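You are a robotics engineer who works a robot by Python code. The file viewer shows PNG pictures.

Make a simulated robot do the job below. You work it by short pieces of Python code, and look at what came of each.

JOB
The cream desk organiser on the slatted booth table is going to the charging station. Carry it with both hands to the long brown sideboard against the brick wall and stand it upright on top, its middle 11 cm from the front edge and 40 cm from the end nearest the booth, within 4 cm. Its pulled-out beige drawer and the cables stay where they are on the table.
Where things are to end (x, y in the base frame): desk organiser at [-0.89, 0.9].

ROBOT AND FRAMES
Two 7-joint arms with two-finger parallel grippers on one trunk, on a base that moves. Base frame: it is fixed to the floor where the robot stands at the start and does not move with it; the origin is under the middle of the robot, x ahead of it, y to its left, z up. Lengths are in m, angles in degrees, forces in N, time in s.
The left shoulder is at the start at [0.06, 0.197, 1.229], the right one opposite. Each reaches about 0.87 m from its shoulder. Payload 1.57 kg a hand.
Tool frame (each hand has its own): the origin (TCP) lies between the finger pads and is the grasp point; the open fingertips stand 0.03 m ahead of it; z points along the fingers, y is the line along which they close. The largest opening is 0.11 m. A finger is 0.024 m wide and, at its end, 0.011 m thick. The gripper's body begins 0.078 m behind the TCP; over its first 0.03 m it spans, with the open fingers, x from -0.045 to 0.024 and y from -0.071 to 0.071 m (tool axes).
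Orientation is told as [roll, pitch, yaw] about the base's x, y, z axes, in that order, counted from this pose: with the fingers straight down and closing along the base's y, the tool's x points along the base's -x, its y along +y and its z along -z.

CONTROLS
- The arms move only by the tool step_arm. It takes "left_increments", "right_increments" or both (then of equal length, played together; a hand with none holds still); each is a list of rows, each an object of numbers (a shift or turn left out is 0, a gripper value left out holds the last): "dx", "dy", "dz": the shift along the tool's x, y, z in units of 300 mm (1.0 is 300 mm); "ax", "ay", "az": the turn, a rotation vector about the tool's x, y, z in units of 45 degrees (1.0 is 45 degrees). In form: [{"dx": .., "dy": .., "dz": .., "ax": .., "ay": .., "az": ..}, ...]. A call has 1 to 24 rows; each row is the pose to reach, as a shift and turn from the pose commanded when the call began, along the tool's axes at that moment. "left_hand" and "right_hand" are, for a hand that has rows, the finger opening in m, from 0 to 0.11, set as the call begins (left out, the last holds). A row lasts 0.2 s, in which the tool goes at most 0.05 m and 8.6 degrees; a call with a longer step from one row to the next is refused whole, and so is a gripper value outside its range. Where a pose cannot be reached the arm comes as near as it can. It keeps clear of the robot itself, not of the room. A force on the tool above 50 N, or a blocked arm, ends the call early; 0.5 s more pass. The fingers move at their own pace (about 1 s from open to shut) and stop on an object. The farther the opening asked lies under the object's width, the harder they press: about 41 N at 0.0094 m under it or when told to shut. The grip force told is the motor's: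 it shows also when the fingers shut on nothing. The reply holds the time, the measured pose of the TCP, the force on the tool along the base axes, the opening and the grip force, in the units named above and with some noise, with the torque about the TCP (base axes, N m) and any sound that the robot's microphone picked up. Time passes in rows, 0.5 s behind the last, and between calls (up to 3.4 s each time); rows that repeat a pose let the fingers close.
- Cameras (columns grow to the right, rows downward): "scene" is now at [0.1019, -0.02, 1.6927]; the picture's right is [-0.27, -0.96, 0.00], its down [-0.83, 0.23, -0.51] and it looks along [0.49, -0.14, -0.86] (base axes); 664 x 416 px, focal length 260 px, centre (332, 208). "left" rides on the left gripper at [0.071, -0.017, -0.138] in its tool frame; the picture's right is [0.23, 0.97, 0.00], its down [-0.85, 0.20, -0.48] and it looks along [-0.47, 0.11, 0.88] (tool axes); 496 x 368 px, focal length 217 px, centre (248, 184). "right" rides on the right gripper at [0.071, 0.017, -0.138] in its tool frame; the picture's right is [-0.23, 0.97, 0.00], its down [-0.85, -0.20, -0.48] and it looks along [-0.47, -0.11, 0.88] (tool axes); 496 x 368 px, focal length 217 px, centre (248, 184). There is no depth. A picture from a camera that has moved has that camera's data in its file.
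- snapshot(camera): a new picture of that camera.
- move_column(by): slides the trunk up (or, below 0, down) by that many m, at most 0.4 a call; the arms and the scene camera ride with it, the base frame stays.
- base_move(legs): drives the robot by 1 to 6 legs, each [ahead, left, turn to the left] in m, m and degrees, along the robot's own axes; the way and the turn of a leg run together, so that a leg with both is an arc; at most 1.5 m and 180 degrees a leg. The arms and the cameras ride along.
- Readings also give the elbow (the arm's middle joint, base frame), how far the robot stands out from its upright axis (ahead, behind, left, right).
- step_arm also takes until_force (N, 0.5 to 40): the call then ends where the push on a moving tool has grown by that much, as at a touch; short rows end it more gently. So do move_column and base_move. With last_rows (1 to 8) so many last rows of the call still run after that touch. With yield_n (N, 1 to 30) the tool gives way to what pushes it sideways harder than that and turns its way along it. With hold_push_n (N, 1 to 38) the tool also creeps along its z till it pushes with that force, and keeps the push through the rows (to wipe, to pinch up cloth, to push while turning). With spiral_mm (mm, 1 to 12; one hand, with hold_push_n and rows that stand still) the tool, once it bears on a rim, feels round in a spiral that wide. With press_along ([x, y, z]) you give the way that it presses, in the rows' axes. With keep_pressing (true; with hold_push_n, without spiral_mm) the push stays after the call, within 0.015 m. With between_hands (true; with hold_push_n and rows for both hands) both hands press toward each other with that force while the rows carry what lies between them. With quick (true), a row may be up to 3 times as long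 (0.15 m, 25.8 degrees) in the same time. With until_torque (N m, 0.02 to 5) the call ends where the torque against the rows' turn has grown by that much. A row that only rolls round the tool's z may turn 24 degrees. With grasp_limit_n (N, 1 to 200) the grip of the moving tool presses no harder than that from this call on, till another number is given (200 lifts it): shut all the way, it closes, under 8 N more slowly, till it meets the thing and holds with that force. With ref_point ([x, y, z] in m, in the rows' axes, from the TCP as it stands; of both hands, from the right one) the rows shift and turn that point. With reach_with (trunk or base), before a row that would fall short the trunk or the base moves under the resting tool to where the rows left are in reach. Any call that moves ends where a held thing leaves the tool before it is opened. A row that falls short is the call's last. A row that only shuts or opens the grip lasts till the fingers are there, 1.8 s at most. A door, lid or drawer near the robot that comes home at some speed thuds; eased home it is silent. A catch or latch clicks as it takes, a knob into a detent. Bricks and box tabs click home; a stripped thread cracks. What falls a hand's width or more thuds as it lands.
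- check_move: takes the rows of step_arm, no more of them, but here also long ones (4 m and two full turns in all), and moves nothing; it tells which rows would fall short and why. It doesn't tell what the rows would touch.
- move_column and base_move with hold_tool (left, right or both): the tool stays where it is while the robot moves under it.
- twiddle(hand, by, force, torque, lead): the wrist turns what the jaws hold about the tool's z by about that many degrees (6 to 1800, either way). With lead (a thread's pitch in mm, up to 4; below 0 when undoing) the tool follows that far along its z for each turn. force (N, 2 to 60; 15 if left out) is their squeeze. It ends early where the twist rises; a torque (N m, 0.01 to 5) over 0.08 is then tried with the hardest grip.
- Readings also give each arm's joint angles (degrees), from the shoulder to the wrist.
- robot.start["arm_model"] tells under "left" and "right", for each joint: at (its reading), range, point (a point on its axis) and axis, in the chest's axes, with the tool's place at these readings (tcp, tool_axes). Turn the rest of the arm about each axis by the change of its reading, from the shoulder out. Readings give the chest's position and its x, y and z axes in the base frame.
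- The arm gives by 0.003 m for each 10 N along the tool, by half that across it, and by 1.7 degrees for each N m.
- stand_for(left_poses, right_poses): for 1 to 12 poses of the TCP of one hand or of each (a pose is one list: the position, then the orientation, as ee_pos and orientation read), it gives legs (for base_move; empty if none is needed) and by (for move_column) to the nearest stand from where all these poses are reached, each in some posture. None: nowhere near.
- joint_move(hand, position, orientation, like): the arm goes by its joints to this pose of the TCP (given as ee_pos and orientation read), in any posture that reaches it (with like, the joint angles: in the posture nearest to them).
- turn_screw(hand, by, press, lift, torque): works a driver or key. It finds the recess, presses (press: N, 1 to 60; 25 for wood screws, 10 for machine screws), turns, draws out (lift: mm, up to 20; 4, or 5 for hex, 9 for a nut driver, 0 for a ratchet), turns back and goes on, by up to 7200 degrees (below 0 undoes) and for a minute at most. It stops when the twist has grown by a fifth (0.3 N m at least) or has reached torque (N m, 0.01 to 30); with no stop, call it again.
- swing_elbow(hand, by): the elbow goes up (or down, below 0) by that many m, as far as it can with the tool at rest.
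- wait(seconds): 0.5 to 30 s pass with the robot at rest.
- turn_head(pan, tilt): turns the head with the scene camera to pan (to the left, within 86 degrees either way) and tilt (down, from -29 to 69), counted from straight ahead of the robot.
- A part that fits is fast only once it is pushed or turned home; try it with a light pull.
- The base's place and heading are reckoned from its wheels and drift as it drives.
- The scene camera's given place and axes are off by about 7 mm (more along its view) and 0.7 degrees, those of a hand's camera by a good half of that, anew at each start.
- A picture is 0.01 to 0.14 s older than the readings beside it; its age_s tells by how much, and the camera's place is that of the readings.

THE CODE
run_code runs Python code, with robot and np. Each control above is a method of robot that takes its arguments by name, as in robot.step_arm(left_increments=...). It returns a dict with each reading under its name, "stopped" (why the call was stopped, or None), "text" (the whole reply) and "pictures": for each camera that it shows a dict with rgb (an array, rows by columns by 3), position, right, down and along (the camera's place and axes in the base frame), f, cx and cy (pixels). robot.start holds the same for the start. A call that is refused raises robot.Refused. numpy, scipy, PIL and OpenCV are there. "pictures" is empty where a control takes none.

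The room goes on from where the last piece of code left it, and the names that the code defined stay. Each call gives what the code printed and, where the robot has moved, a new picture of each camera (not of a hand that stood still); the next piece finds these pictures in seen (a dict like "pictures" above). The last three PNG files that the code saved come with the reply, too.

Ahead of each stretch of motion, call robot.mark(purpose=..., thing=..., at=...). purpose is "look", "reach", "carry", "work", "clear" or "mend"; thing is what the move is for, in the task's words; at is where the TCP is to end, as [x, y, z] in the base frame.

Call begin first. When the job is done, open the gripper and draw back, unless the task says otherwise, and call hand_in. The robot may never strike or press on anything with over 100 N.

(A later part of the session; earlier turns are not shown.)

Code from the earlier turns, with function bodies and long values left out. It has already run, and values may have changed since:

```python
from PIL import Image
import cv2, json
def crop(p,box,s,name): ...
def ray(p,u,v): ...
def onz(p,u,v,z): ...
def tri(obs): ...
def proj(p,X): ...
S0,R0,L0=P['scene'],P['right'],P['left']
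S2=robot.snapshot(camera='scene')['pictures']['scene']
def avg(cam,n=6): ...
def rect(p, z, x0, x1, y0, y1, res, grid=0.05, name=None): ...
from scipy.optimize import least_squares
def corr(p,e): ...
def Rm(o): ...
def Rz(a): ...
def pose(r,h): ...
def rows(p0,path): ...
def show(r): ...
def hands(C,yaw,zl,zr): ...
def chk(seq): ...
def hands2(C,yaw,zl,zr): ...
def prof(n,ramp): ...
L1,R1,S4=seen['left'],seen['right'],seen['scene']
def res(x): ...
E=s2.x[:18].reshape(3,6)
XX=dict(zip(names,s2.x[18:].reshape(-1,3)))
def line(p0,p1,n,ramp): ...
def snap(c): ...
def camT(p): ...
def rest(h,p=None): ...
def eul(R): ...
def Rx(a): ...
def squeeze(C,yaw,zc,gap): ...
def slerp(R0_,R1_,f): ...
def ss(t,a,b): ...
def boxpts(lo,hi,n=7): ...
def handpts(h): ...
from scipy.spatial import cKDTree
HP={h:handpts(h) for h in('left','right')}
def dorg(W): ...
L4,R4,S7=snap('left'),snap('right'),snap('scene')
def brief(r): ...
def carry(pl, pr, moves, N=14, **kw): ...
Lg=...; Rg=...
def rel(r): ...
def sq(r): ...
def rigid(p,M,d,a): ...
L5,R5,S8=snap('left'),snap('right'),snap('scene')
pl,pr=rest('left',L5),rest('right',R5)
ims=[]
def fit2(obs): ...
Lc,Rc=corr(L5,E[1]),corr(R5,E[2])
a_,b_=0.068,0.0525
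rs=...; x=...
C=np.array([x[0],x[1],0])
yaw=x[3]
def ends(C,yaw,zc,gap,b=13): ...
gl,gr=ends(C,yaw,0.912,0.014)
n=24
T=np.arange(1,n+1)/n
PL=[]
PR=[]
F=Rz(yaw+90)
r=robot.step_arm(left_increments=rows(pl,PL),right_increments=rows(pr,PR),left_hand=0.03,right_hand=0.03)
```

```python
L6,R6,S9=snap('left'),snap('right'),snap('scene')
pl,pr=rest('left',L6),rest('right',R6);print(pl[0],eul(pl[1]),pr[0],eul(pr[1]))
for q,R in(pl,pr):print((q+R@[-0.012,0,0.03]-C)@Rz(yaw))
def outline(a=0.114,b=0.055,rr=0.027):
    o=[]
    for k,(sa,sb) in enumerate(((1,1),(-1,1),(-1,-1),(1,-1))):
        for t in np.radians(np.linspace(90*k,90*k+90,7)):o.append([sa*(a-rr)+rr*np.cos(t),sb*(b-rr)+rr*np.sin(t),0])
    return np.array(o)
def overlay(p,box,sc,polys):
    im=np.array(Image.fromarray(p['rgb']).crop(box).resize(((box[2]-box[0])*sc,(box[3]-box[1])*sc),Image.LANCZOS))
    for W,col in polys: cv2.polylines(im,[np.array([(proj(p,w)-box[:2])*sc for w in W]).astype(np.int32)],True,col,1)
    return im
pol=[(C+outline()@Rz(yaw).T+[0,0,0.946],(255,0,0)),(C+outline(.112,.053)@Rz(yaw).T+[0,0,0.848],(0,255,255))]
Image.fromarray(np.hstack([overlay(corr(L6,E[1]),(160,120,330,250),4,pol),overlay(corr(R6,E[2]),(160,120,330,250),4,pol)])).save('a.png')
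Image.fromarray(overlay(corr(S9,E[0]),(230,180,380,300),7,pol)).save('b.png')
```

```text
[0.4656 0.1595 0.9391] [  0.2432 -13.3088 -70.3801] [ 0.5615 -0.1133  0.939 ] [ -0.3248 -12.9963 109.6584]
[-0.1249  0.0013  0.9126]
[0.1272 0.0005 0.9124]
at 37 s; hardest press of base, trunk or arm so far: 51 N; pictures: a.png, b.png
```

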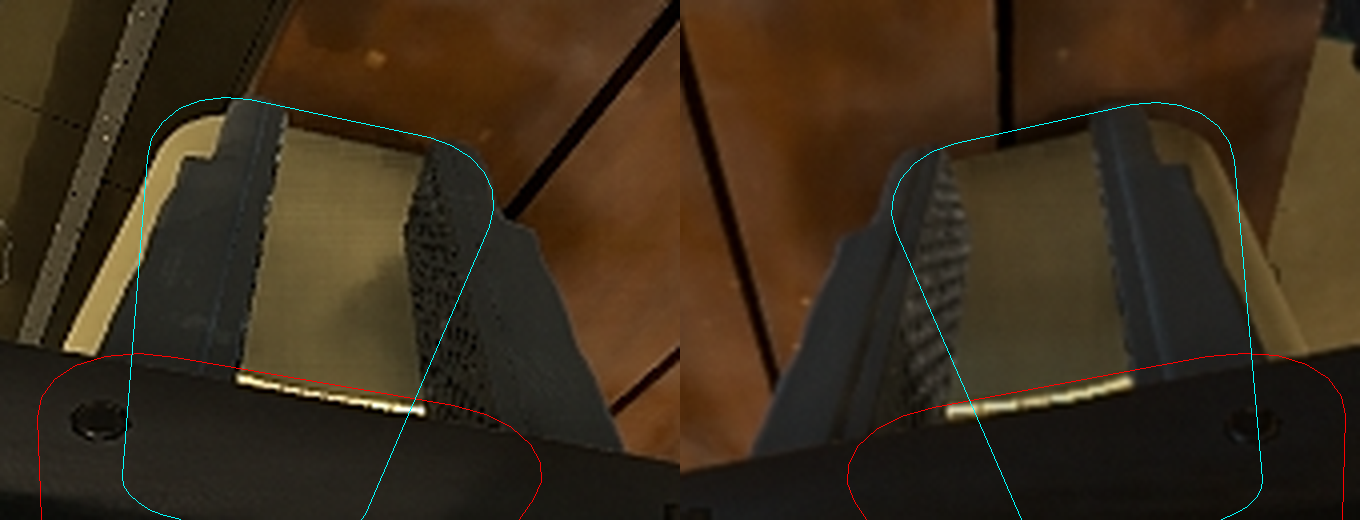

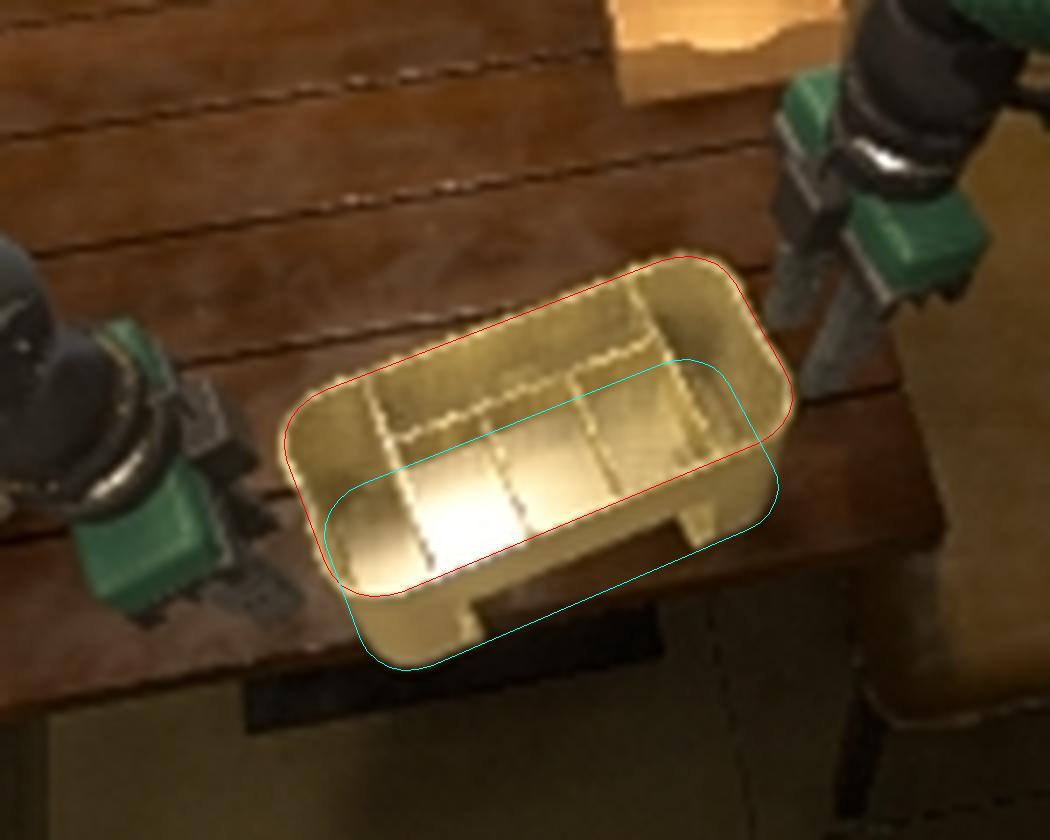

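```python
ty=Rz(yaw+90)@[0,1,0]
robot.mark(purpose="mend",thing="cream desk organiser",at=[float(v) for v in pr[0]+0.015*ty])
ds=[0.004,0.007,0.0095,0.011,0.012,0.013,0.014,0.015,0.016,0.017,0.018]
PL=[(pl[0]-0.92*d*ty,pl[1]) for d in ds];PR=[(pr[0]+1.08*d*ty,pr[1]) for d in ds]
r=robot.step_arm(left_increments=rows(pl,PL),right_increments=rows(pr,PR),until_force=4)
brief(r)
if r['stopped'] and 'as much as was asked' in r['stopped']:
    pl,pr=pose(r,'left'),pose(r,'right');RLc,RRc=pl[1],pr[1]
    r=carry(pl,pr,[([0,0,0],0)]*5);brief(r);print(sq(r),rel(r))
```

```text
stopped: stopped in row 11 (left hand): the force on the tool changed by as much as was asked; the commanded pose now lies on the row's line, as far along as the tool got
t: 39.4
left_ee_pos: [0.4678, 0.1466, 0.9383]
left_orientation: [0.1, -13.4, -70.5]
left_wrist_force: [-0.3, -0.1, -0.7]
left_torque: [0.02, 0.03, -0.02]
left_grip_width: 0.0296
left_joint angles: [29.6, 46.6, 34.8, 116.0, -32.0, 22.2, -45.7]
right_ee_pos: [0.5562, -0.1003, 0.9404]
right_orientation: [-0.3, -13.0, 109.4]
right_wrist_force: [-0.2, 0.2, 0.9]
right_torque: [0.01, 0.01, 0.01]
right_grip_width: 0.03
right_joint angles: [11.5, 57.9, 25.6, 82.1, -12.3, 46.7, -97.2]
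robot x, y, heading: [0.0017, 0.0025, -0.2]
stands out: [0.625, 0.289, 0.369, 0.303]
chest position: [0.0042, 0.0011, 1.2291]
hardest press of base, trunk or arm so far: 51 N
stops so far: 2, the hardest at 55 N
stopped in row 11 (left hand): the force on the tool changed by as much as was asked; the commanded pose now lies on the row's line, as far along as the tool got
stopped: None
t: 40.8
left_ee_pos: [0.4691, 0.1433, 0.9384]
left_orientation: [0.0, -12.7, -69.9]
left_wrist_force: [-2.9, 10.9, -0.3]
left_mean force: [-3.51, 9.99, -0.47]
left_torque: [0.31, 0.12, 0.2]
left_grip_width: 0.0296
left_joint angles: [27.8, 46.4, 33.9, 115.5, -31.9, 22.6, -44.2]
right_ee_pos: [0.5545, -0.0968, 0.941]
right_orientation: [-0.3, -12.2, 109.1]
right_wrist_force: [4.0, -10.1, -0.7]
right_mean force: [3.68, -9.93, -0.57]
right_torque: [-0.32, -0.08, -0.17]
right_grip_width: 0.0301
right_joint angles: [10.6, 57.4, 25.1, 82.8, -12.6, 46.0, -95.8]
robot x, y, heading: [0.0017, 0.0025, -0.2]
stands out: [0.624, 0.289, 0.362, 0.298]
chest position: [0.0044, 0.001, 1.2291]
hardest press of base, trunk or arm so far: 51 N
stops so far: 2, the hardest at 55 N
(np.float64(11.244037946418855), np.float64(10.848744795510562)) (array([-0.2485,  0.0024,  0.0564]), array([ 38.5722,   0.4506, 174.7279]))
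at 41 s; hardest press of base, trunk or arm so far: 51 N; pictures: scene, right, left
```

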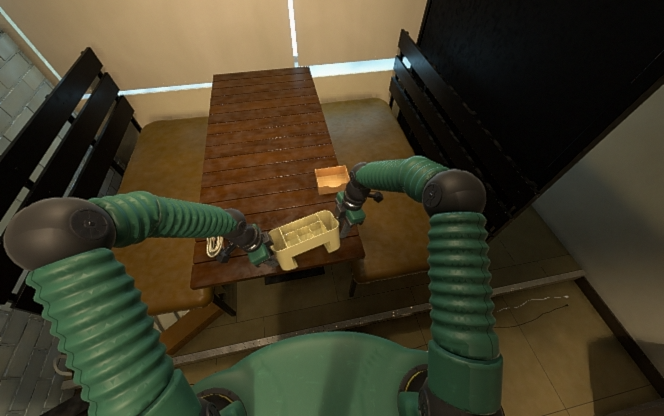

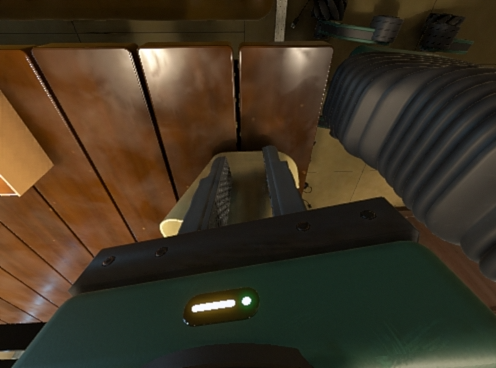

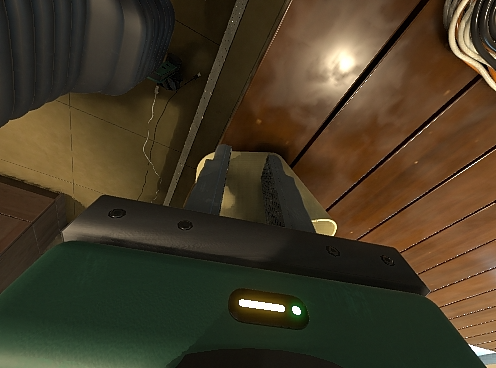

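```python
L7,R7,S10=snap('left'),snap('right'),snap('scene')
pl,pr=rest('left',L7),rest('right',R7)
for q,R in(pl,pr):print((q+R@[-0.012,0,0.03]-C)@Rz(yaw),eul(R))
Image.fromarray(np.vstack([np.hstack([overlay(corr(a,E[1]),(150,120,350,250),4,pol),overlay(corr(b,E[2]),(150,120,350,250),4,pol)]) for a,b in((seen['left'],seen['right']),(L7,R7))])).save('a.png')
Image.fromarray(np.hstack([overlay(corr(p,E[0]),(250,190,370,290),7,pol) for p in(seen['scene'],S10)])).save('b.png')
```

```text
[-0.107   0.0019  0.9105] [  0.1315 -12.5076 -69.6974]
[0.1097 0.001  0.9134] [ -0.4372 -12.1438 109.0789]
at 41 s; hardest press of base, trunk or arm so far: 51 N; pictures: a.png, b.png
```

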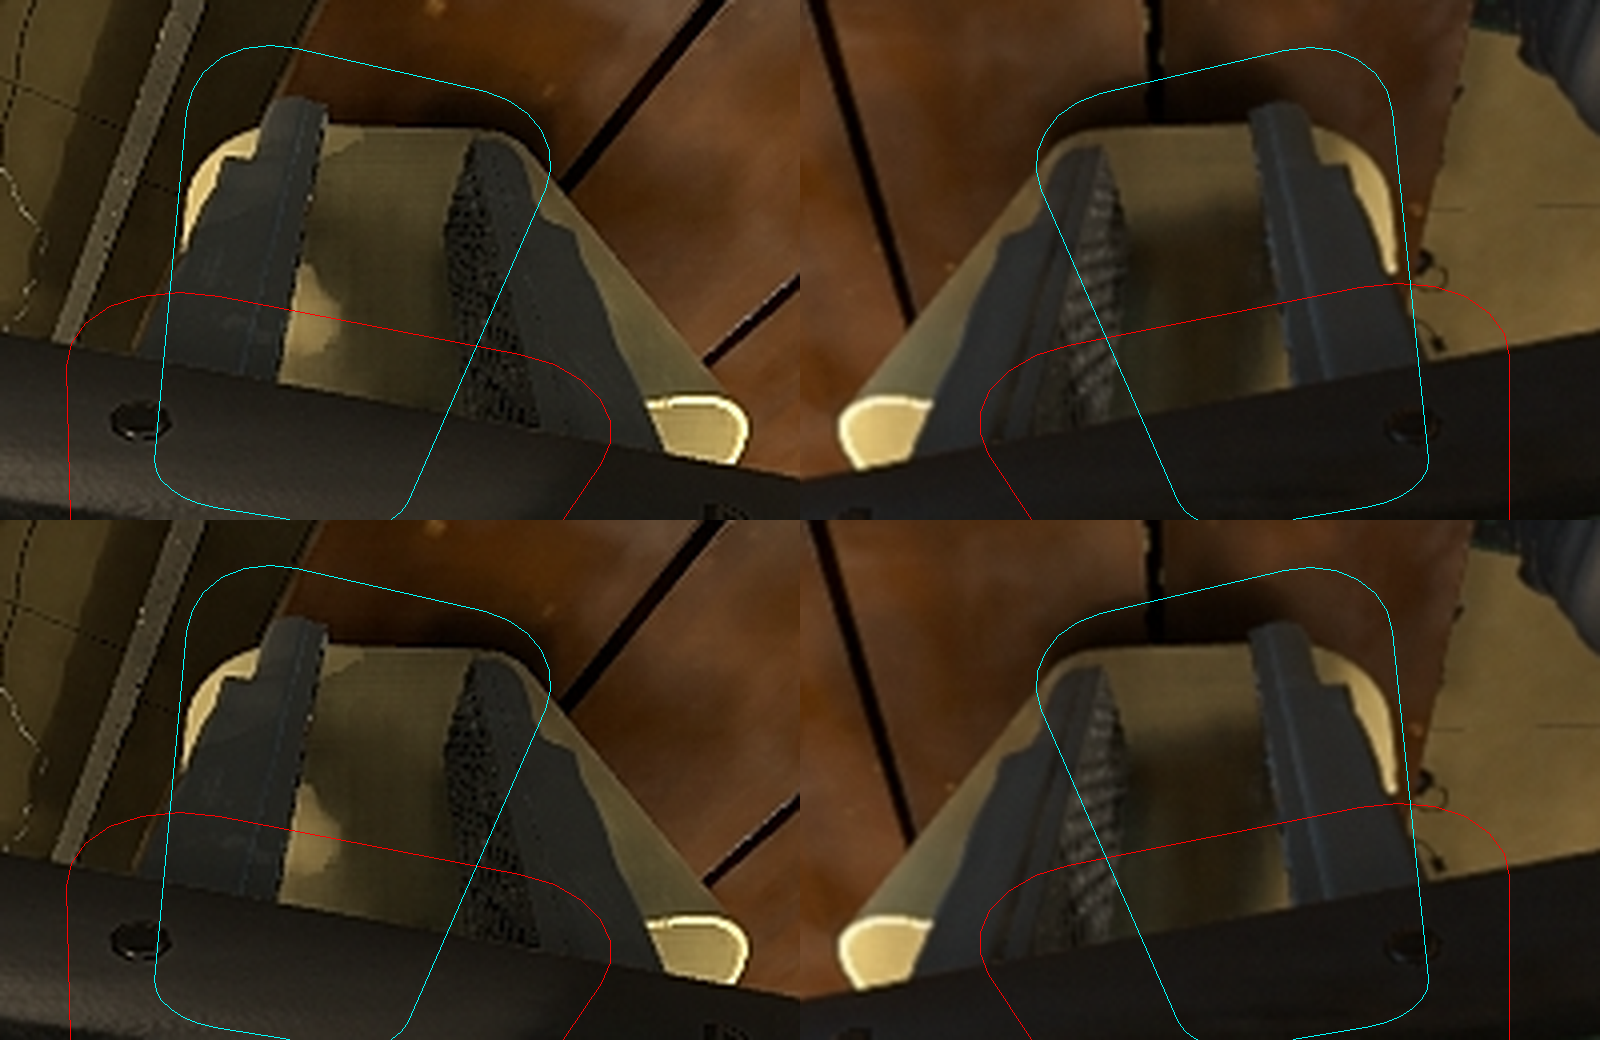

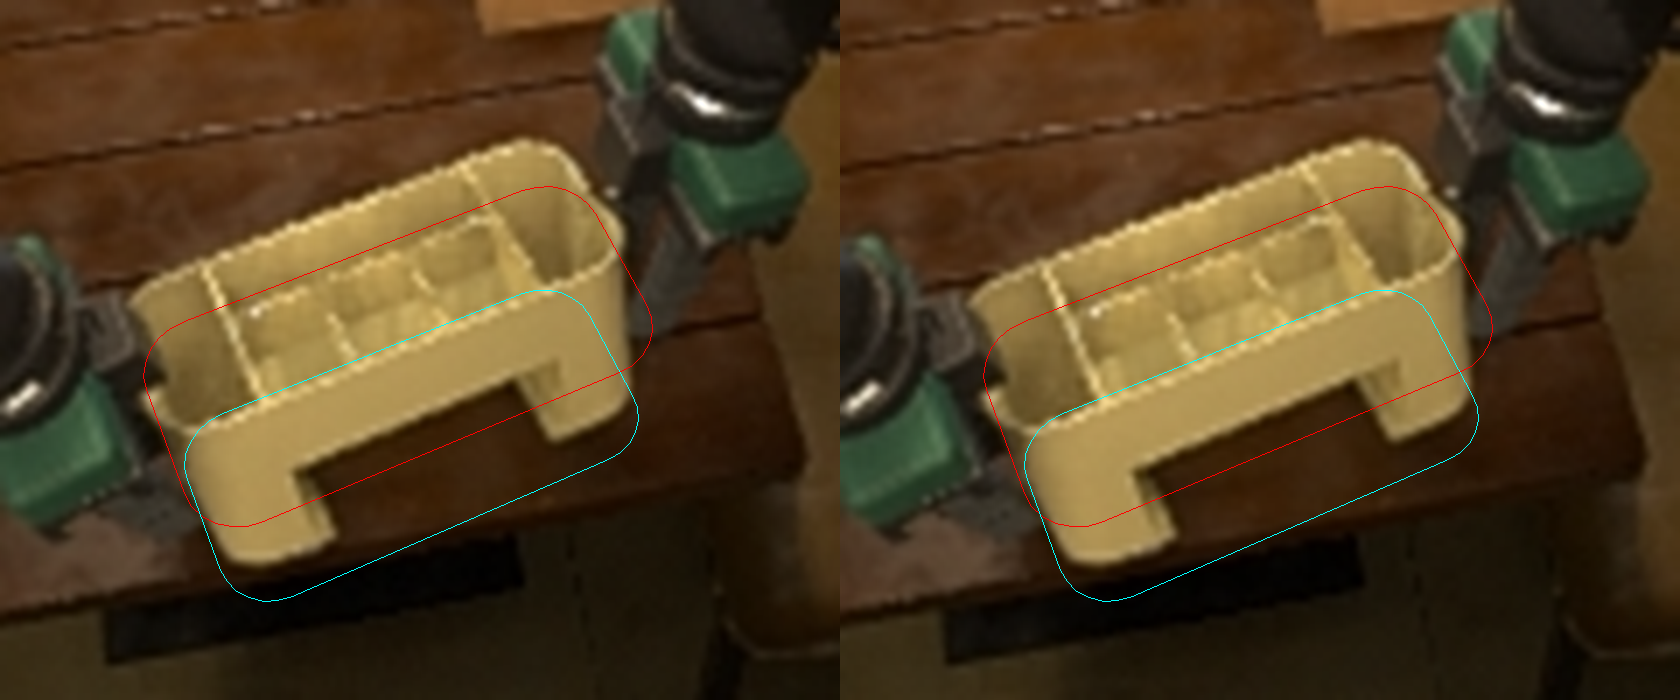

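```python
Sc=corr(S10,E[0])
obs=[(279.3,228.3,[-.068,.0525,.096]),(287.4,247.4,[-.068,-.0525,.096]),(316.4,213.6,[.068,.0525,.096]),(327.9,230.7,[.068,-.0525,.096]),(293.9,269,[-.067,-.051,0]),(332.6,251.7,[.067,-.051,0])]
def W(x,b): return C+[0,0,0.848]+Rz(yaw+x[3])@(x[:3]+[0,0.05,0]+Rx(-x[4])@(np.array(b)-[0,0.05,0]))
def f(x): return np.r_[np.concatenate([proj(Sc,W(x,b))-[u,v] for u,v,b in obs]),x[2]/0.01]
s_=least_squares(f,np.array([0,0,0,0,15.]));xt=s_.x;print(xt,s_.fun.round(1))
pol2=[(np.array([W(xt,b+[0,0,.098]) for b in outline(.114,.054)]),(255,0,0)),(np.array([W(xt,b) for b in outline(.107,.05)]),(0,255,255))]
Image.fromarray(np.hstack([overlay(corr(L7,E[1]),(150,120,350,250),4,pol2),overlay(corr(R7,E[2]),(150,120,350,250),4,pol2)])).save('a.png')
Image.fromarray(overlay(Sc,(250,190,370,290),7,pol2)).save('b.png')
for q,R in(pl,pr):
    for sy in(-.019,.019):
        w=q+R@[-0.012,sy,0.029];print(Rx(xt[4])@(Rz(-yaw-xt[3])@(w-C-[0,0,.848])-xt[:3]-[0,.05,0])+[0,.05,0])
# did it creep in the first grip?
Image.fromarray(np.hstack([Lg['rgb'],Rg['rgb']])).save('c.png')
```

```text
[-0.0018 -0.0084  0.0082  0.1989 21.5692] [-0.3  0.2 -0.  -0.1 -0.1  0.7  0.1  0.1  0.9 -1.  -0.6  0.4  0.8]
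[-0.1052 -0.0245  0.0299]
[-0.1056  0.0108  0.044 ]
[0.112  0.0081 0.0462]
[ 0.1115 -0.0271  0.0319]
at 41 s; hardest press of base, trunk or arm so far: 51 N; pictures: a.png, b.png, c.png
```

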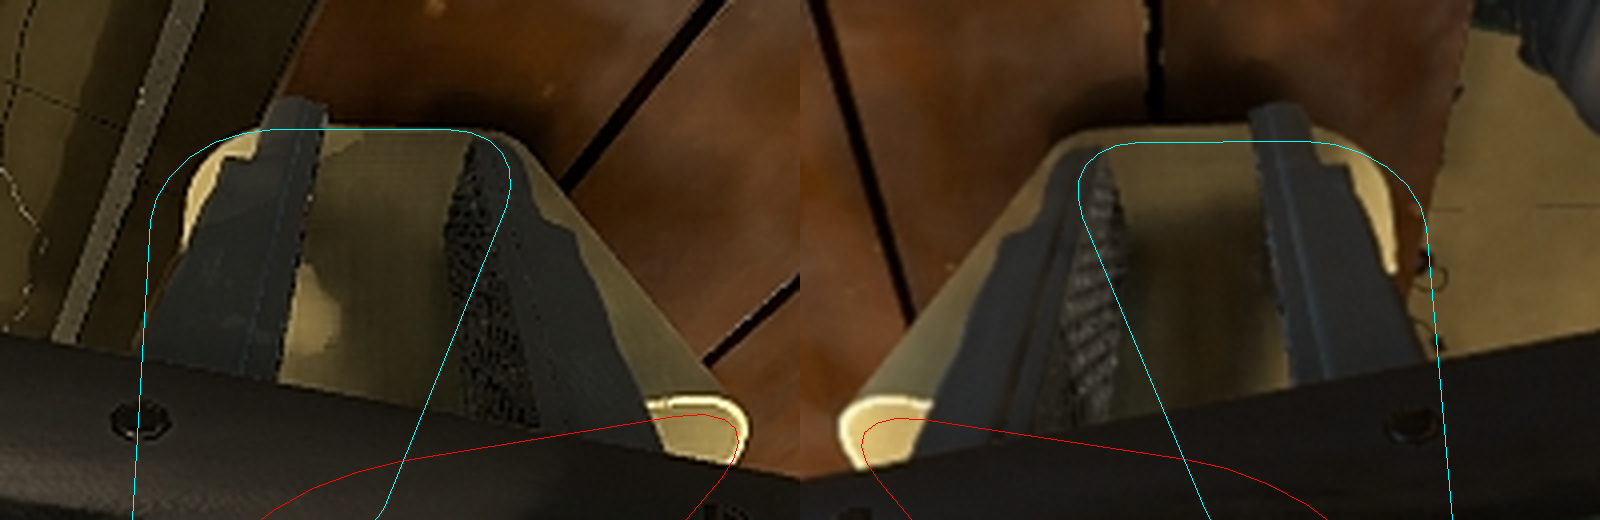

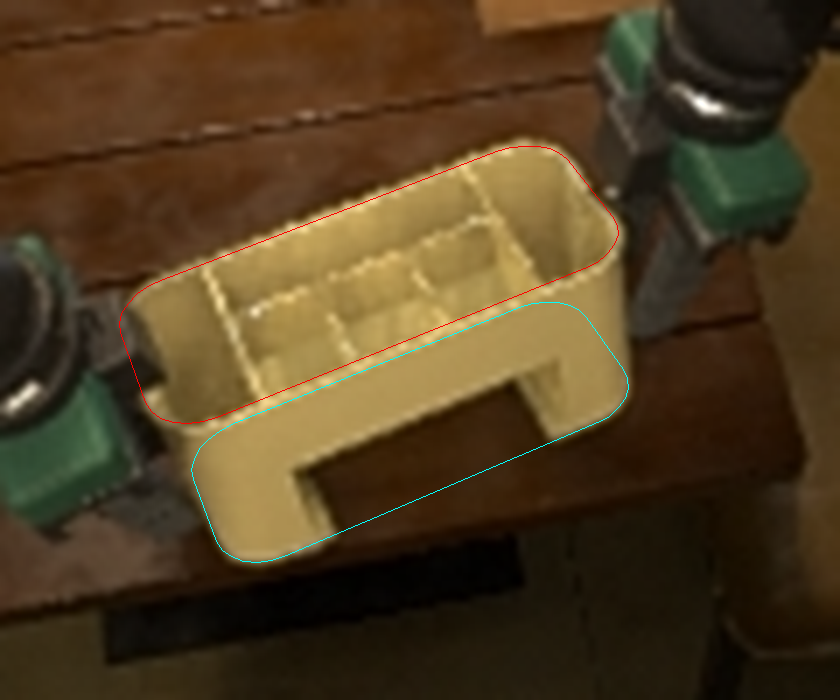

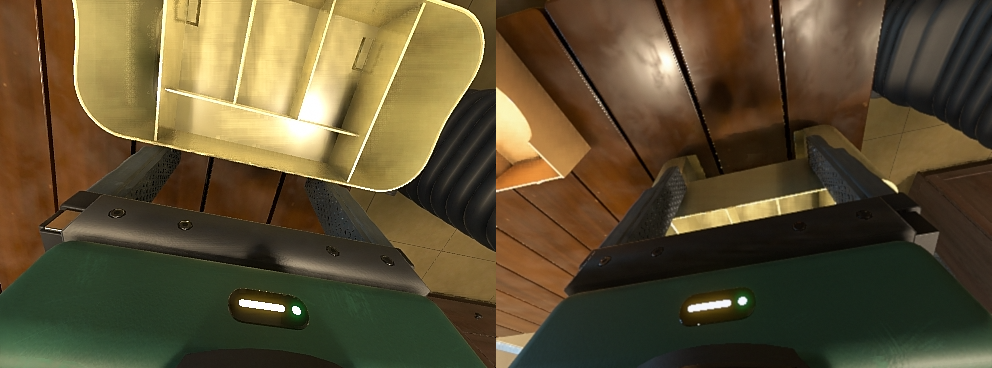

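```python
tx=Rz(yaw)@[0,1,0]
robot.mark(purpose="mend",thing="cream desk organiser",at=[float(v) for v in pr[0]-0.021*tx-0.014*ty-[0,0,0.014]])
mv=[]
for f in prof(8,2):
    a=np.radians(20*f);dt=-0.03*np.cos(a)-0.064*np.sin(a)+0.03;dz=-0.03*np.sin(a)+0.064*np.cos(a)-0.064
    mv.append((dt*tx+[0,0,dz],0.002*f))
for g in(0.003,0.005,0.008,0.012,0.014):mv.append((mv[-1][0],g))
cl,cr=(pl[0],RLc),(pr[0],RRc)
r=robot.step_arm(left_increments=rows(cl,[(cl[0]+d+g*ty,RLc) for d,g in mv]),right_increments=rows(cr,[(cr[0]+d-g*ty,RRc) for d,g in mv]))
brief(r)
```

```text
stopped: None
t: 43.6
left_ee_pos: [0.4467, 0.146, 0.9245]
left_orientation: [0.2, -13.5, -70.5]
left_wrist_force: [-0.1, 0.0, 0.0]
left_torque: [0.02, 0.03, -0.01]
left_grip_width: 0.0296
left_joint angles: [28.0, 46.0, 32.0, 120.3, -33.4, 17.2, -43.9]
right_ee_pos: [0.5386, -0.1108, 0.9261]
right_orientation: [-0.2, -13.0, 109.3]
right_wrist_force: [0.1, -0.2, 0.5]
right_torque: [0.0, 0.0, 0.0]
right_grip_width: 0.03
right_joint angles: [13.4, 57.3, 25.4, 87.3, -12.8, 42.6, -98.0]
robot x, y, heading: [0.0017, 0.0025, -0.2]
stands out: [0.608, 0.289, 0.362, 0.312]
chest position: [0.0041, 0.001, 1.2291]
hardest press of base, trunk or arm so far: 51 N
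stops so far: 2, the hardest at 55 N
at 44 s; hardest press of base, trunk or arm so far: 51 N; pictures: scene, right, left
```

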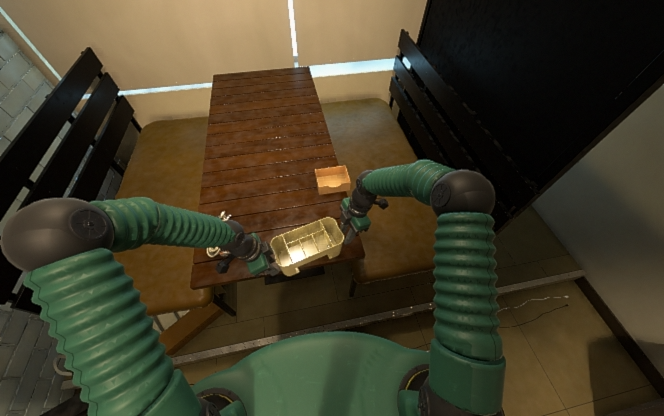

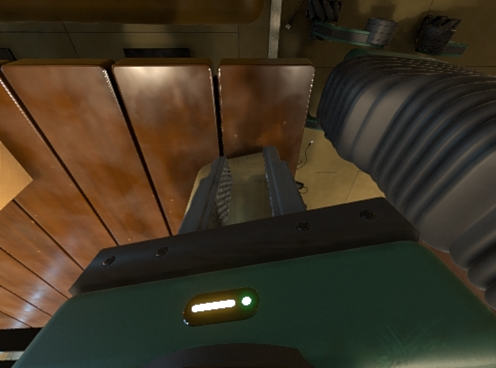

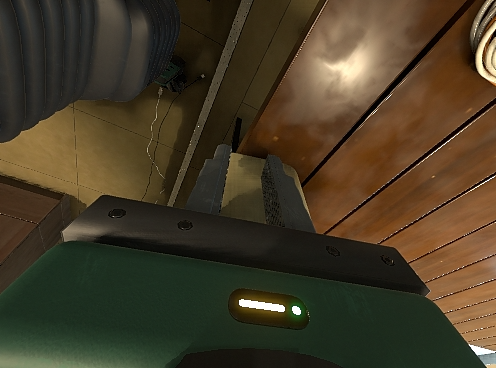

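```python
L8,R8,S11=snap('left'),snap('right'),snap('scene')
pl,pr=rest('left',L8),rest('right',R8)
for q,R in(pl,pr):print((q+R@[-0.012,0,0.03]-C)@Rz(yaw),eul(R))
def shift(pa,pb,z,box,res=0.001):
    a,b=[cv2.cvtColor(rect(corr(p,E[0]),z,*box,res,grid=10.3),cv2.COLOR_RGB2GRAY).astype(np.float32) for p in(pa,pb)]
    return a,b
pol=[(C+outline(.114,.054)@Rz(yaw).T+[0,0,0.946],(255,0,0)),(C+outline(.107,.05)@Rz(yaw).T+[0,0,0.848],(0,255,255))]
Image.fromarray(np.hstack([overlay(corr(L8,E[1]),(150,120,350,250),4,pol),overlay(corr(R8,E[2]),(150,120,350,250),4,pol)])).save('a.png')
Image.fromarray(np.hstack([overlay(corr(p,E[0]),(255,200,365,290),7,pol) for p in(S9,S11)])).save('b.png')
```

```text
[-0.1166 -0.0189  0.8988] [  0.3592 -13.3715 -70.2707]
[ 0.1172 -0.0204  0.8979] [ -0.3189 -13.0721 109.5651]
at 44 s; hardest press of base, trunk or arm so far: 51 N; pictures: a.png, b.png
```

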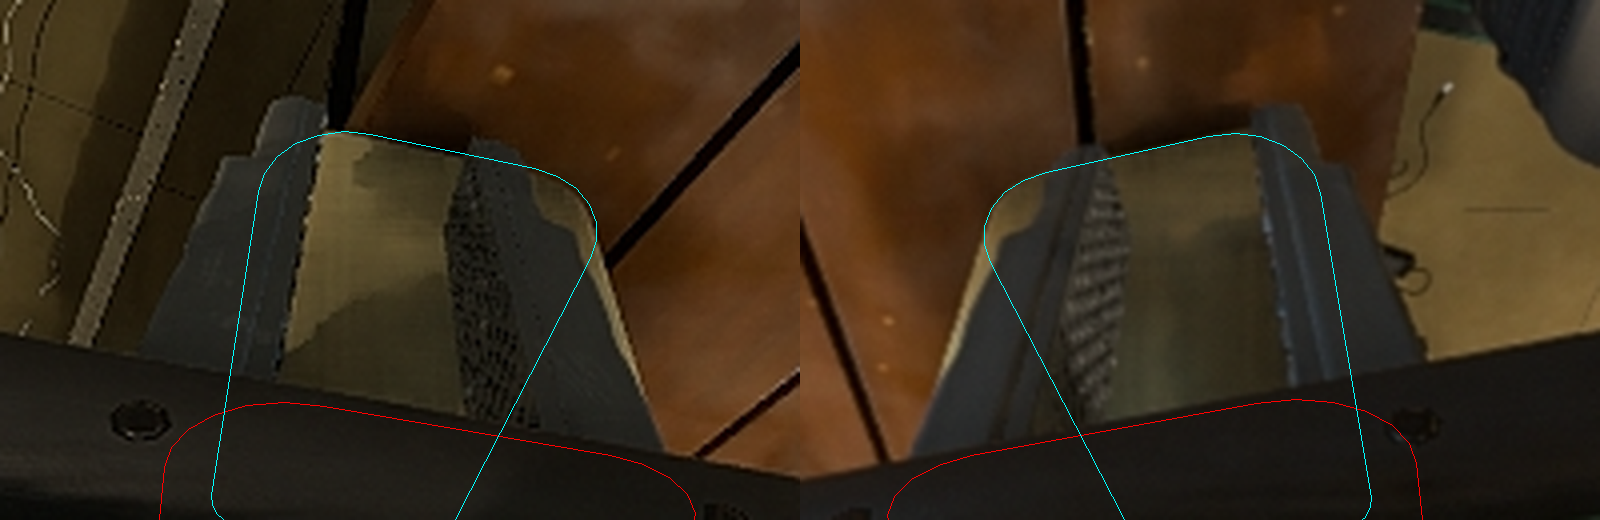

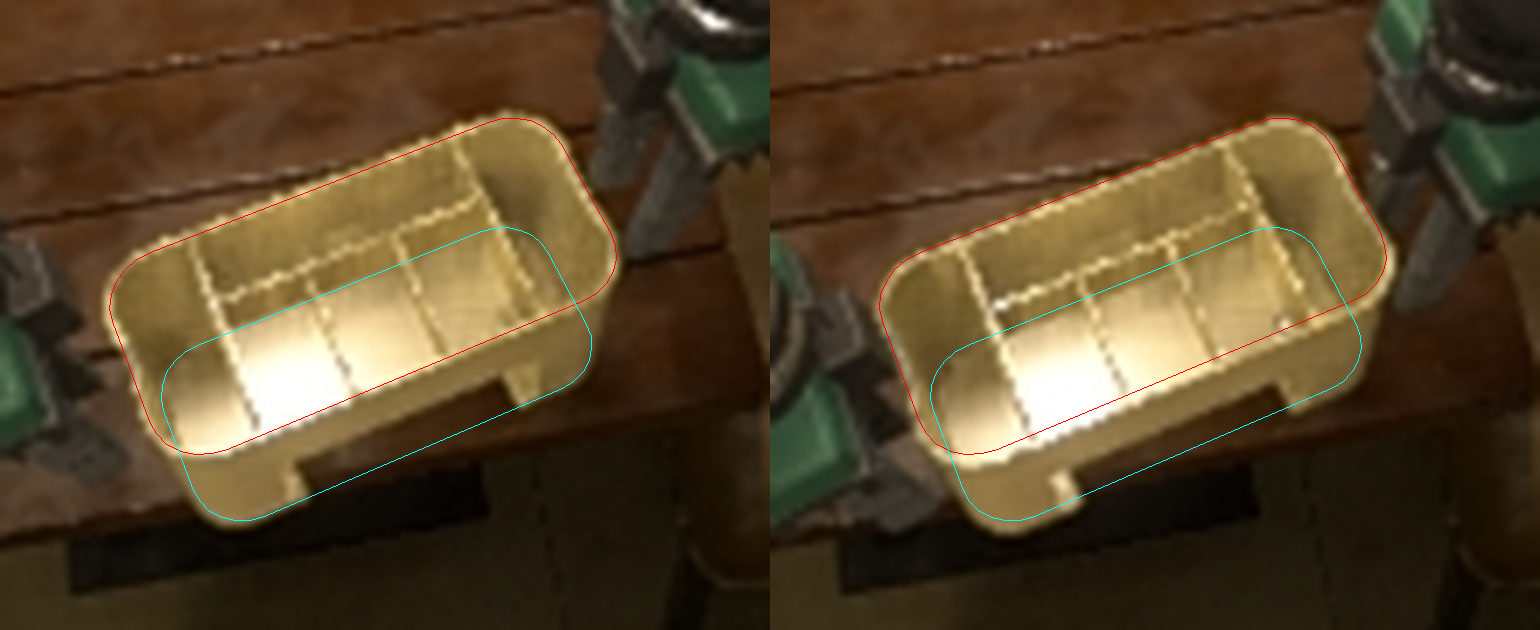

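```python
gl,gr=ends(C-0.0005*tx,yaw,0.908,0.003)
robot.mark(purpose="mend",thing="cream desk organiser",at=[float(v) for v in gr[0]+0.013*ty])
fs=prof(6,2);ds=[0.003,0.006,0.008,0.0095,0.011,0.012,0.013,0.014,0.015,0.016,0.017,0.018,0.019]
PL=[(pl[0]+(gl[0]-pl[0])*f,slerp(pl[1],gl[1],f)) for f in fs]+[(gl[0]-d*ty,gl[1]) for d in ds]
PR=[(pr[0]+(gr[0]-pr[0])*f,slerp(pr[1],gr[1],f)) for f in fs]+[(gr[0]+d*ty,gr[1]) for d in ds]
r=robot.step_arm(left_increments=rows(pl,PL),right_increments=rows(pr,PR),left_hand=0.088,right_hand=0.088,until_force=4)
brief(r)
for h in('left','right'):
    q,R=pose(r,h);print((q+R@[-0.012,0,0.03]-C)@Rz(yaw))
```

```text
stopped: stopped in row 16 (left hand): the force on the tool changed by as much as was asked; the commanded pose now lies on the row's line, as far along as the tool got
t: 47.4
left_ee_pos: [0.4688, 0.1394, 0.9336]
left_orientation: [0.1, -13.2, -70.6]
left_wrist_force: [0.0, 0.4, -0.3]
left_torque: [-0.02, 0.03, 0.03]
left_grip_width: 0.088
left_joint angles: [27.5, 47.2, 33.7, 115.3, -32.1, 21.9, -44.7]
right_ee_pos: [0.5536, -0.0931, 0.9364]
right_orientation: [-0.1, -13.0, 109.4]
right_wrist_force: [-0.2, 0.9, 0.3]
right_torque: [-0.02, -0.02, 0.01]
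right_grip_width: 0.0875
right_joint angles: [10.8, 58.2, 25.7, 82.5, -12.6, 46.0, -96.3]
robot x, y, heading: [0.0017, 0.0025, -0.2]
stands out: [0.623, 0.289, 0.361, 0.3]
chest position: [0.0043, 0.0011, 1.2291]
hardest press of base, trunk or arm so far: 51 N
stops so far: 2, the hardest at 55 N
stopped in row 16 (left hand): the force on the tool changed by as much as was asked; the commanded pose now lies on the row's line, as far along as the tool got
[-0.105  -0.0025  0.9071]
[ 0.1055 -0.0002  0.9099]
at 47 s; hardest press of base, trunk or arm so far: 51 N; pictures: scene, right, left
```

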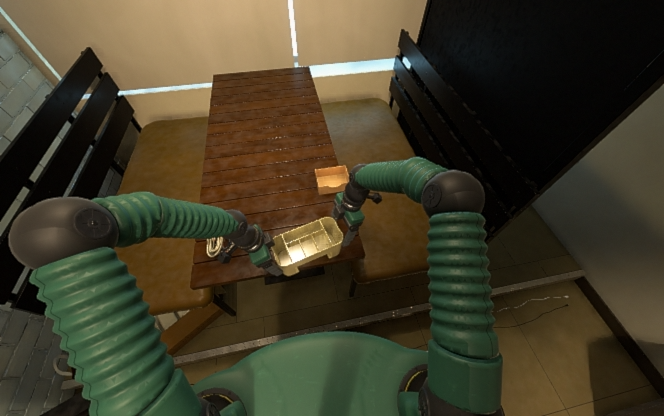

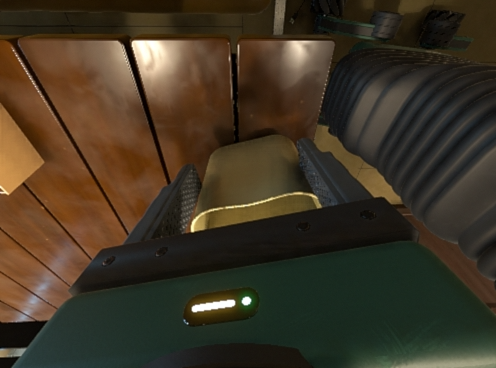

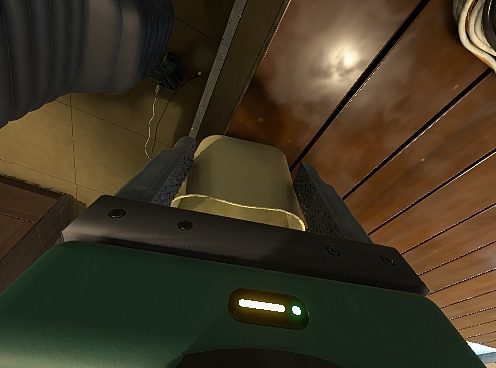

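```python
L9,R9=snap('left'),snap('right')
pl,pr=rest('left',L9),rest('right',R9);RLc,RRc=pl[1],pr[1]
robot.mark(purpose="mend",thing="cream desk organiser",at=[float(v) for v in pr[0]])
r=carry(pl,pr,[([0,0,0],0)]*5,N=10);brief(r);print(sq(r))
for h in('left','right'):
    q,R=pose(r,h);print((q+R@[-0.012,0,0.03]-C)@Rz(yaw),r[h+'_grip_force'])
L10,R10=snap('left'),snap('right')
def pair(*rowsP): Image.fromarray(np.vstack([np.hstack([overlay(p,(150,120,350,250),3,[]) for p in rp]) for rp in rowsP])).save('a.png')
pair((L9,R9),(L10,R10))
```

```text
stopped: None
t: 48.7
left_ee_pos: [0.4692, 0.1389, 0.9334]
left_orientation: [-0.1, -12.3, -70.5]
left_wrist_force: [-1.6, 8.2, 0.8]
left_mean force: [-1.61, 8.17, 0.95]
left_torque: [0.27, -0.03, 0.14]
left_grip_width: 0.0886
left_joint angles: [26.2, 47.0, 33.1, 114.9, -32.1, 22.5, -43.8]
right_ee_pos: [0.5516, -0.0907, 0.9355]
right_orientation: [0.4, -12.2, 109.5]
right_wrist_force: [1.9, -9.3, 0.1]
right_mean force: [1.3, -8.26, -0.14]
right_torque: [-0.25, -0.03, 0.26]
right_grip_width: 0.0881
right_joint angles: [9.9, 58.1, 25.2, 82.4, -13.0, 46.3, -95.5]
robot x, y, heading: [0.0017, 0.0025, -0.2]
stands out: [0.622, 0.289, 0.356, 0.295]
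chest position: [0.0044, 0.001, 1.2291]
hardest press of base, trunk or arm so far: 51 N
stops so far: 2, the hardest at 55 N
(np.float64(8.251287232763827), np.float64(9.395673314780975))
[-0.1048 -0.0023  0.9066] 2.8
[ 0.103  -0.0016  0.9087] 2.5
at 49 s; hardest press of base, trunk or arm so far: 51 N; pictures: scene, a.png
```

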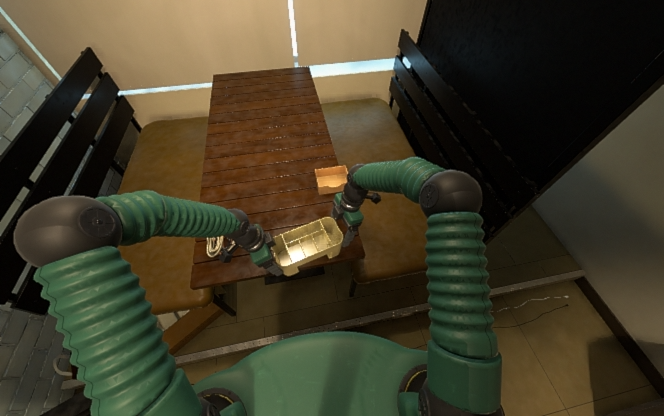

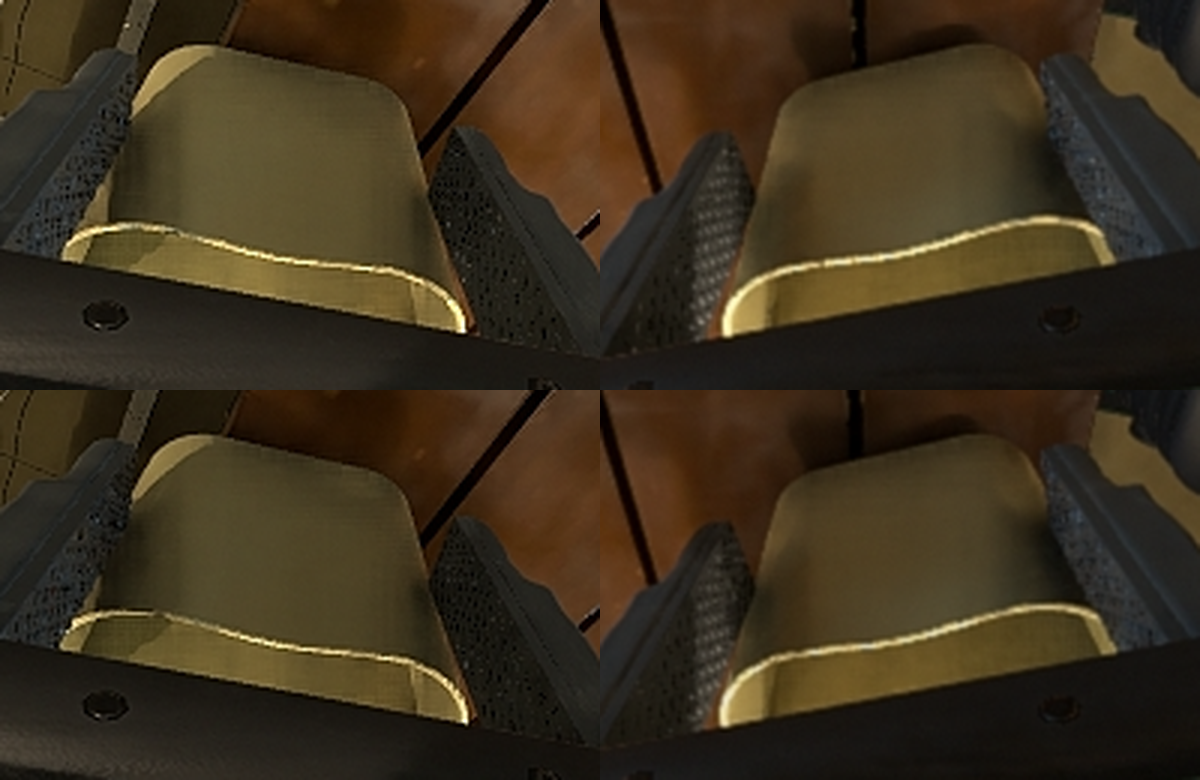

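```python
pl,pr=rest('left',L10),rest('right',R10);zgrip=(pl[0][2]+pr[0][2])/2;M=(pl[0]+pr[0])/2
off0=Rz(-yaw)@(C-M*[1,1,0]);print(zgrip,off0)
robot.mark(purpose="carry",thing="cream desk organiser",at=[-0.89,0.9,0.88])
n=14;T=np.arange(1,n+1)/n
mv=[([(0.53-M[0])*ss(t,0.25,1),(0.005-M[1])*ss(t,0.25,1),0.05*ss(t,0,0.75)],(-90-yaw)*ss(t,0.25,1)) for t in T]
r=carry((pl[0],RLc),(pr[0],RRc),mv,N=12);brief(r);print(sq(r),r['left_grip_force'],r['right_grip_force'])
RLc,RRc=Rz(-90-yaw)@RLc,Rz(-90-yaw)@RRc
L11,R11=snap('left'),snap('right');pair((L10,R10),(L11,R11))
```

```text
0.9334397191637623 [-0.0007 -0.0004  0.    ]
stopped: None
t: 51.8
left_ee_pos: [0.5268, 0.127, 0.9823]
left_orientation: [-0.2, -12.0, -89.9]
left_wrist_force: [0.7, 13.6, -1.1]
left_torque: [0.38, 0.16, 0.15]
left_grip_width: 0.0887
left_joint angles: [29.1, 52.3, 44.3, 97.0, -31.6, 44.4, -64.7]
right_ee_pos: [0.5264, -0.1163, 0.9844]
right_orientation: [0.2, -12.0, 90.0]
right_wrist_force: [-2.0, -12.0, -1.5]
right_torque: [-0.33, -0.15, 0.3]
right_grip_width: 0.0885
right_joint angles: [13.5, 45.0, 23.4, 96.6, -6.5, 40.4, -81.6]
robot x, y, heading: [0.0017, 0.0025, -0.2]
stands out: [0.588, 0.289, 0.376, 0.301]
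chest position: [0.0047, 0.0002, 1.2295]
hardest press of base, trunk or arm so far: 51 N
stops so far: 2, the hardest at 55 N
(np.float64(13.61011993562548), np.float64(11.989878326605233)) 4.1 3.4
at 52 s; hardest press of base, trunk or arm so far: 51 N; pictures: scene, right, left, a.png
```

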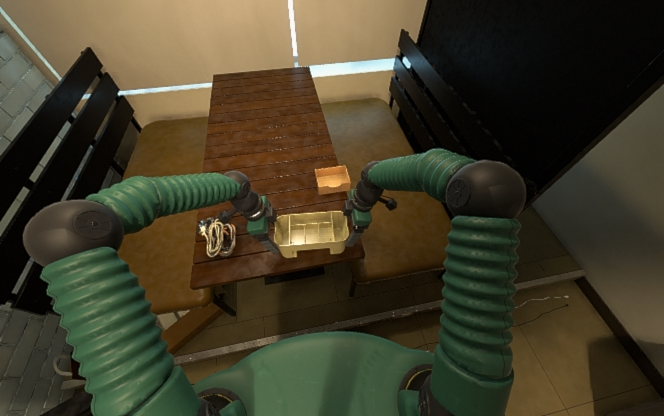

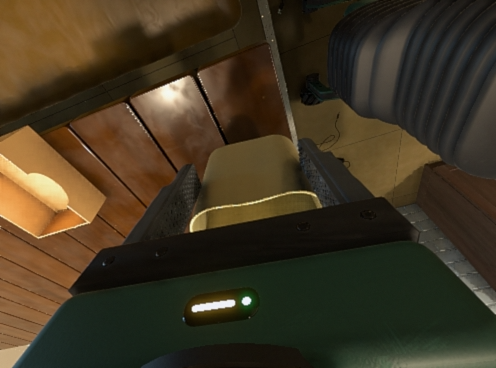

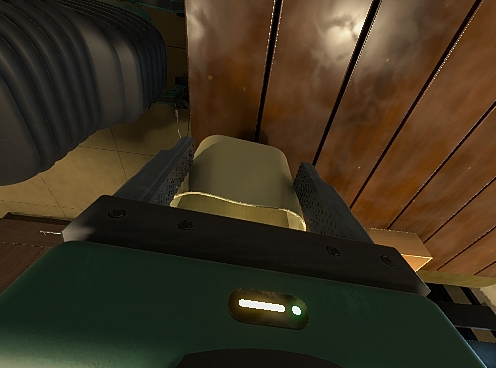

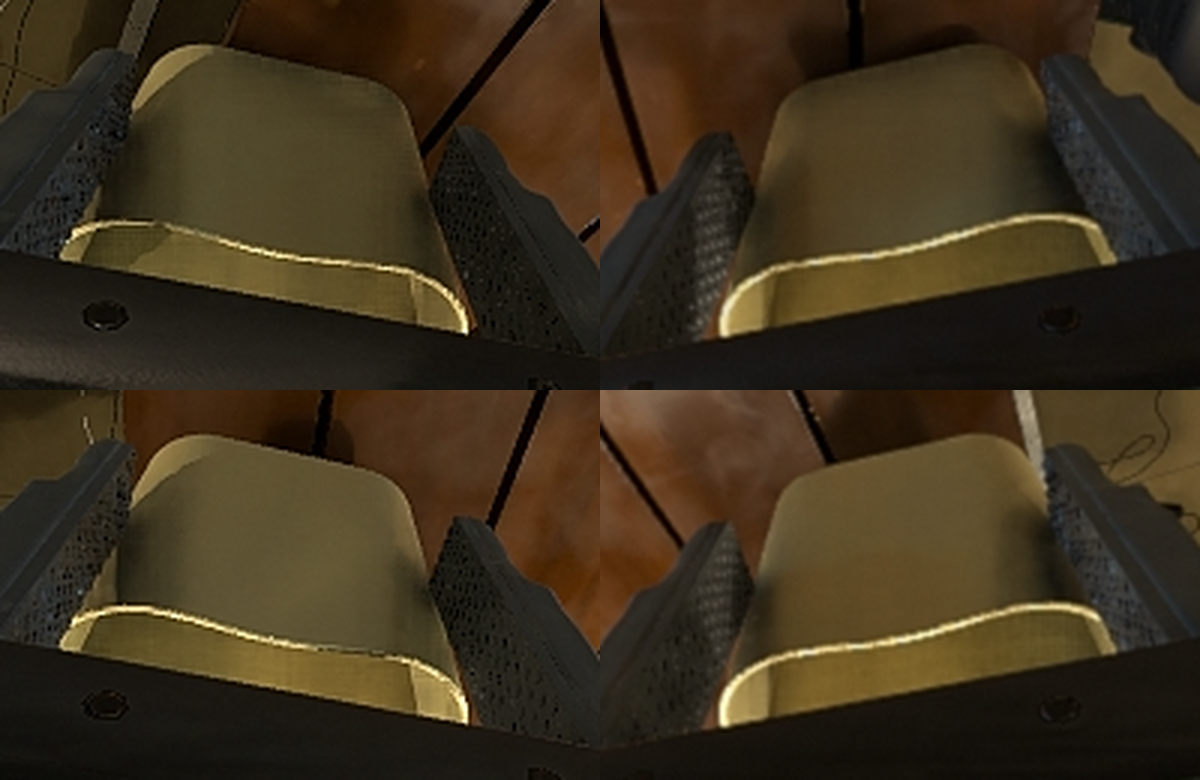

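```python
box=(-1.6,0.5,-1.2,1.2,0.0055,0.4)
ims=[rect(corr(p,E[i]),0.0,*box) for p,i in((S0,0),(S2,0),(L8,1),(R11,2),(L1,1),(R4,2))]
Image.fromarray(np.vstack([np.hstack(ims[:3]),np.hstack(ims[3:])])).save('a.png')
pl,pr=rest('left',L11),rest('right',R11);M=(pl[0]+pr[0])/2;print(M)
def far(p): return [float(v) for v in np.r_[np.array([-0.89,0.9,M[2]])+Rz(95.7)@(p[0]-M),eul(Rz(95.7)@p[1])]]
print(robot.stand_for(left_poses=[far(pl)],right_poses=[far(pr)]))
```

```text
[0.5287 0.005  0.9834]
{'stopped': None, 'text': 'legs: [[-0.675, 0.45, 0.0], [0.0, 0.0, 90.0]]\nby: 0.0', 'legs': [[-0.675, 0.45, 0.0], [0.0, 0.0, 90.0]], 'by': 0.0, 'pictures': {}}
at 52 s; hardest press of base, trunk or arm so far: 51 N; pictures: scene, a.png
```

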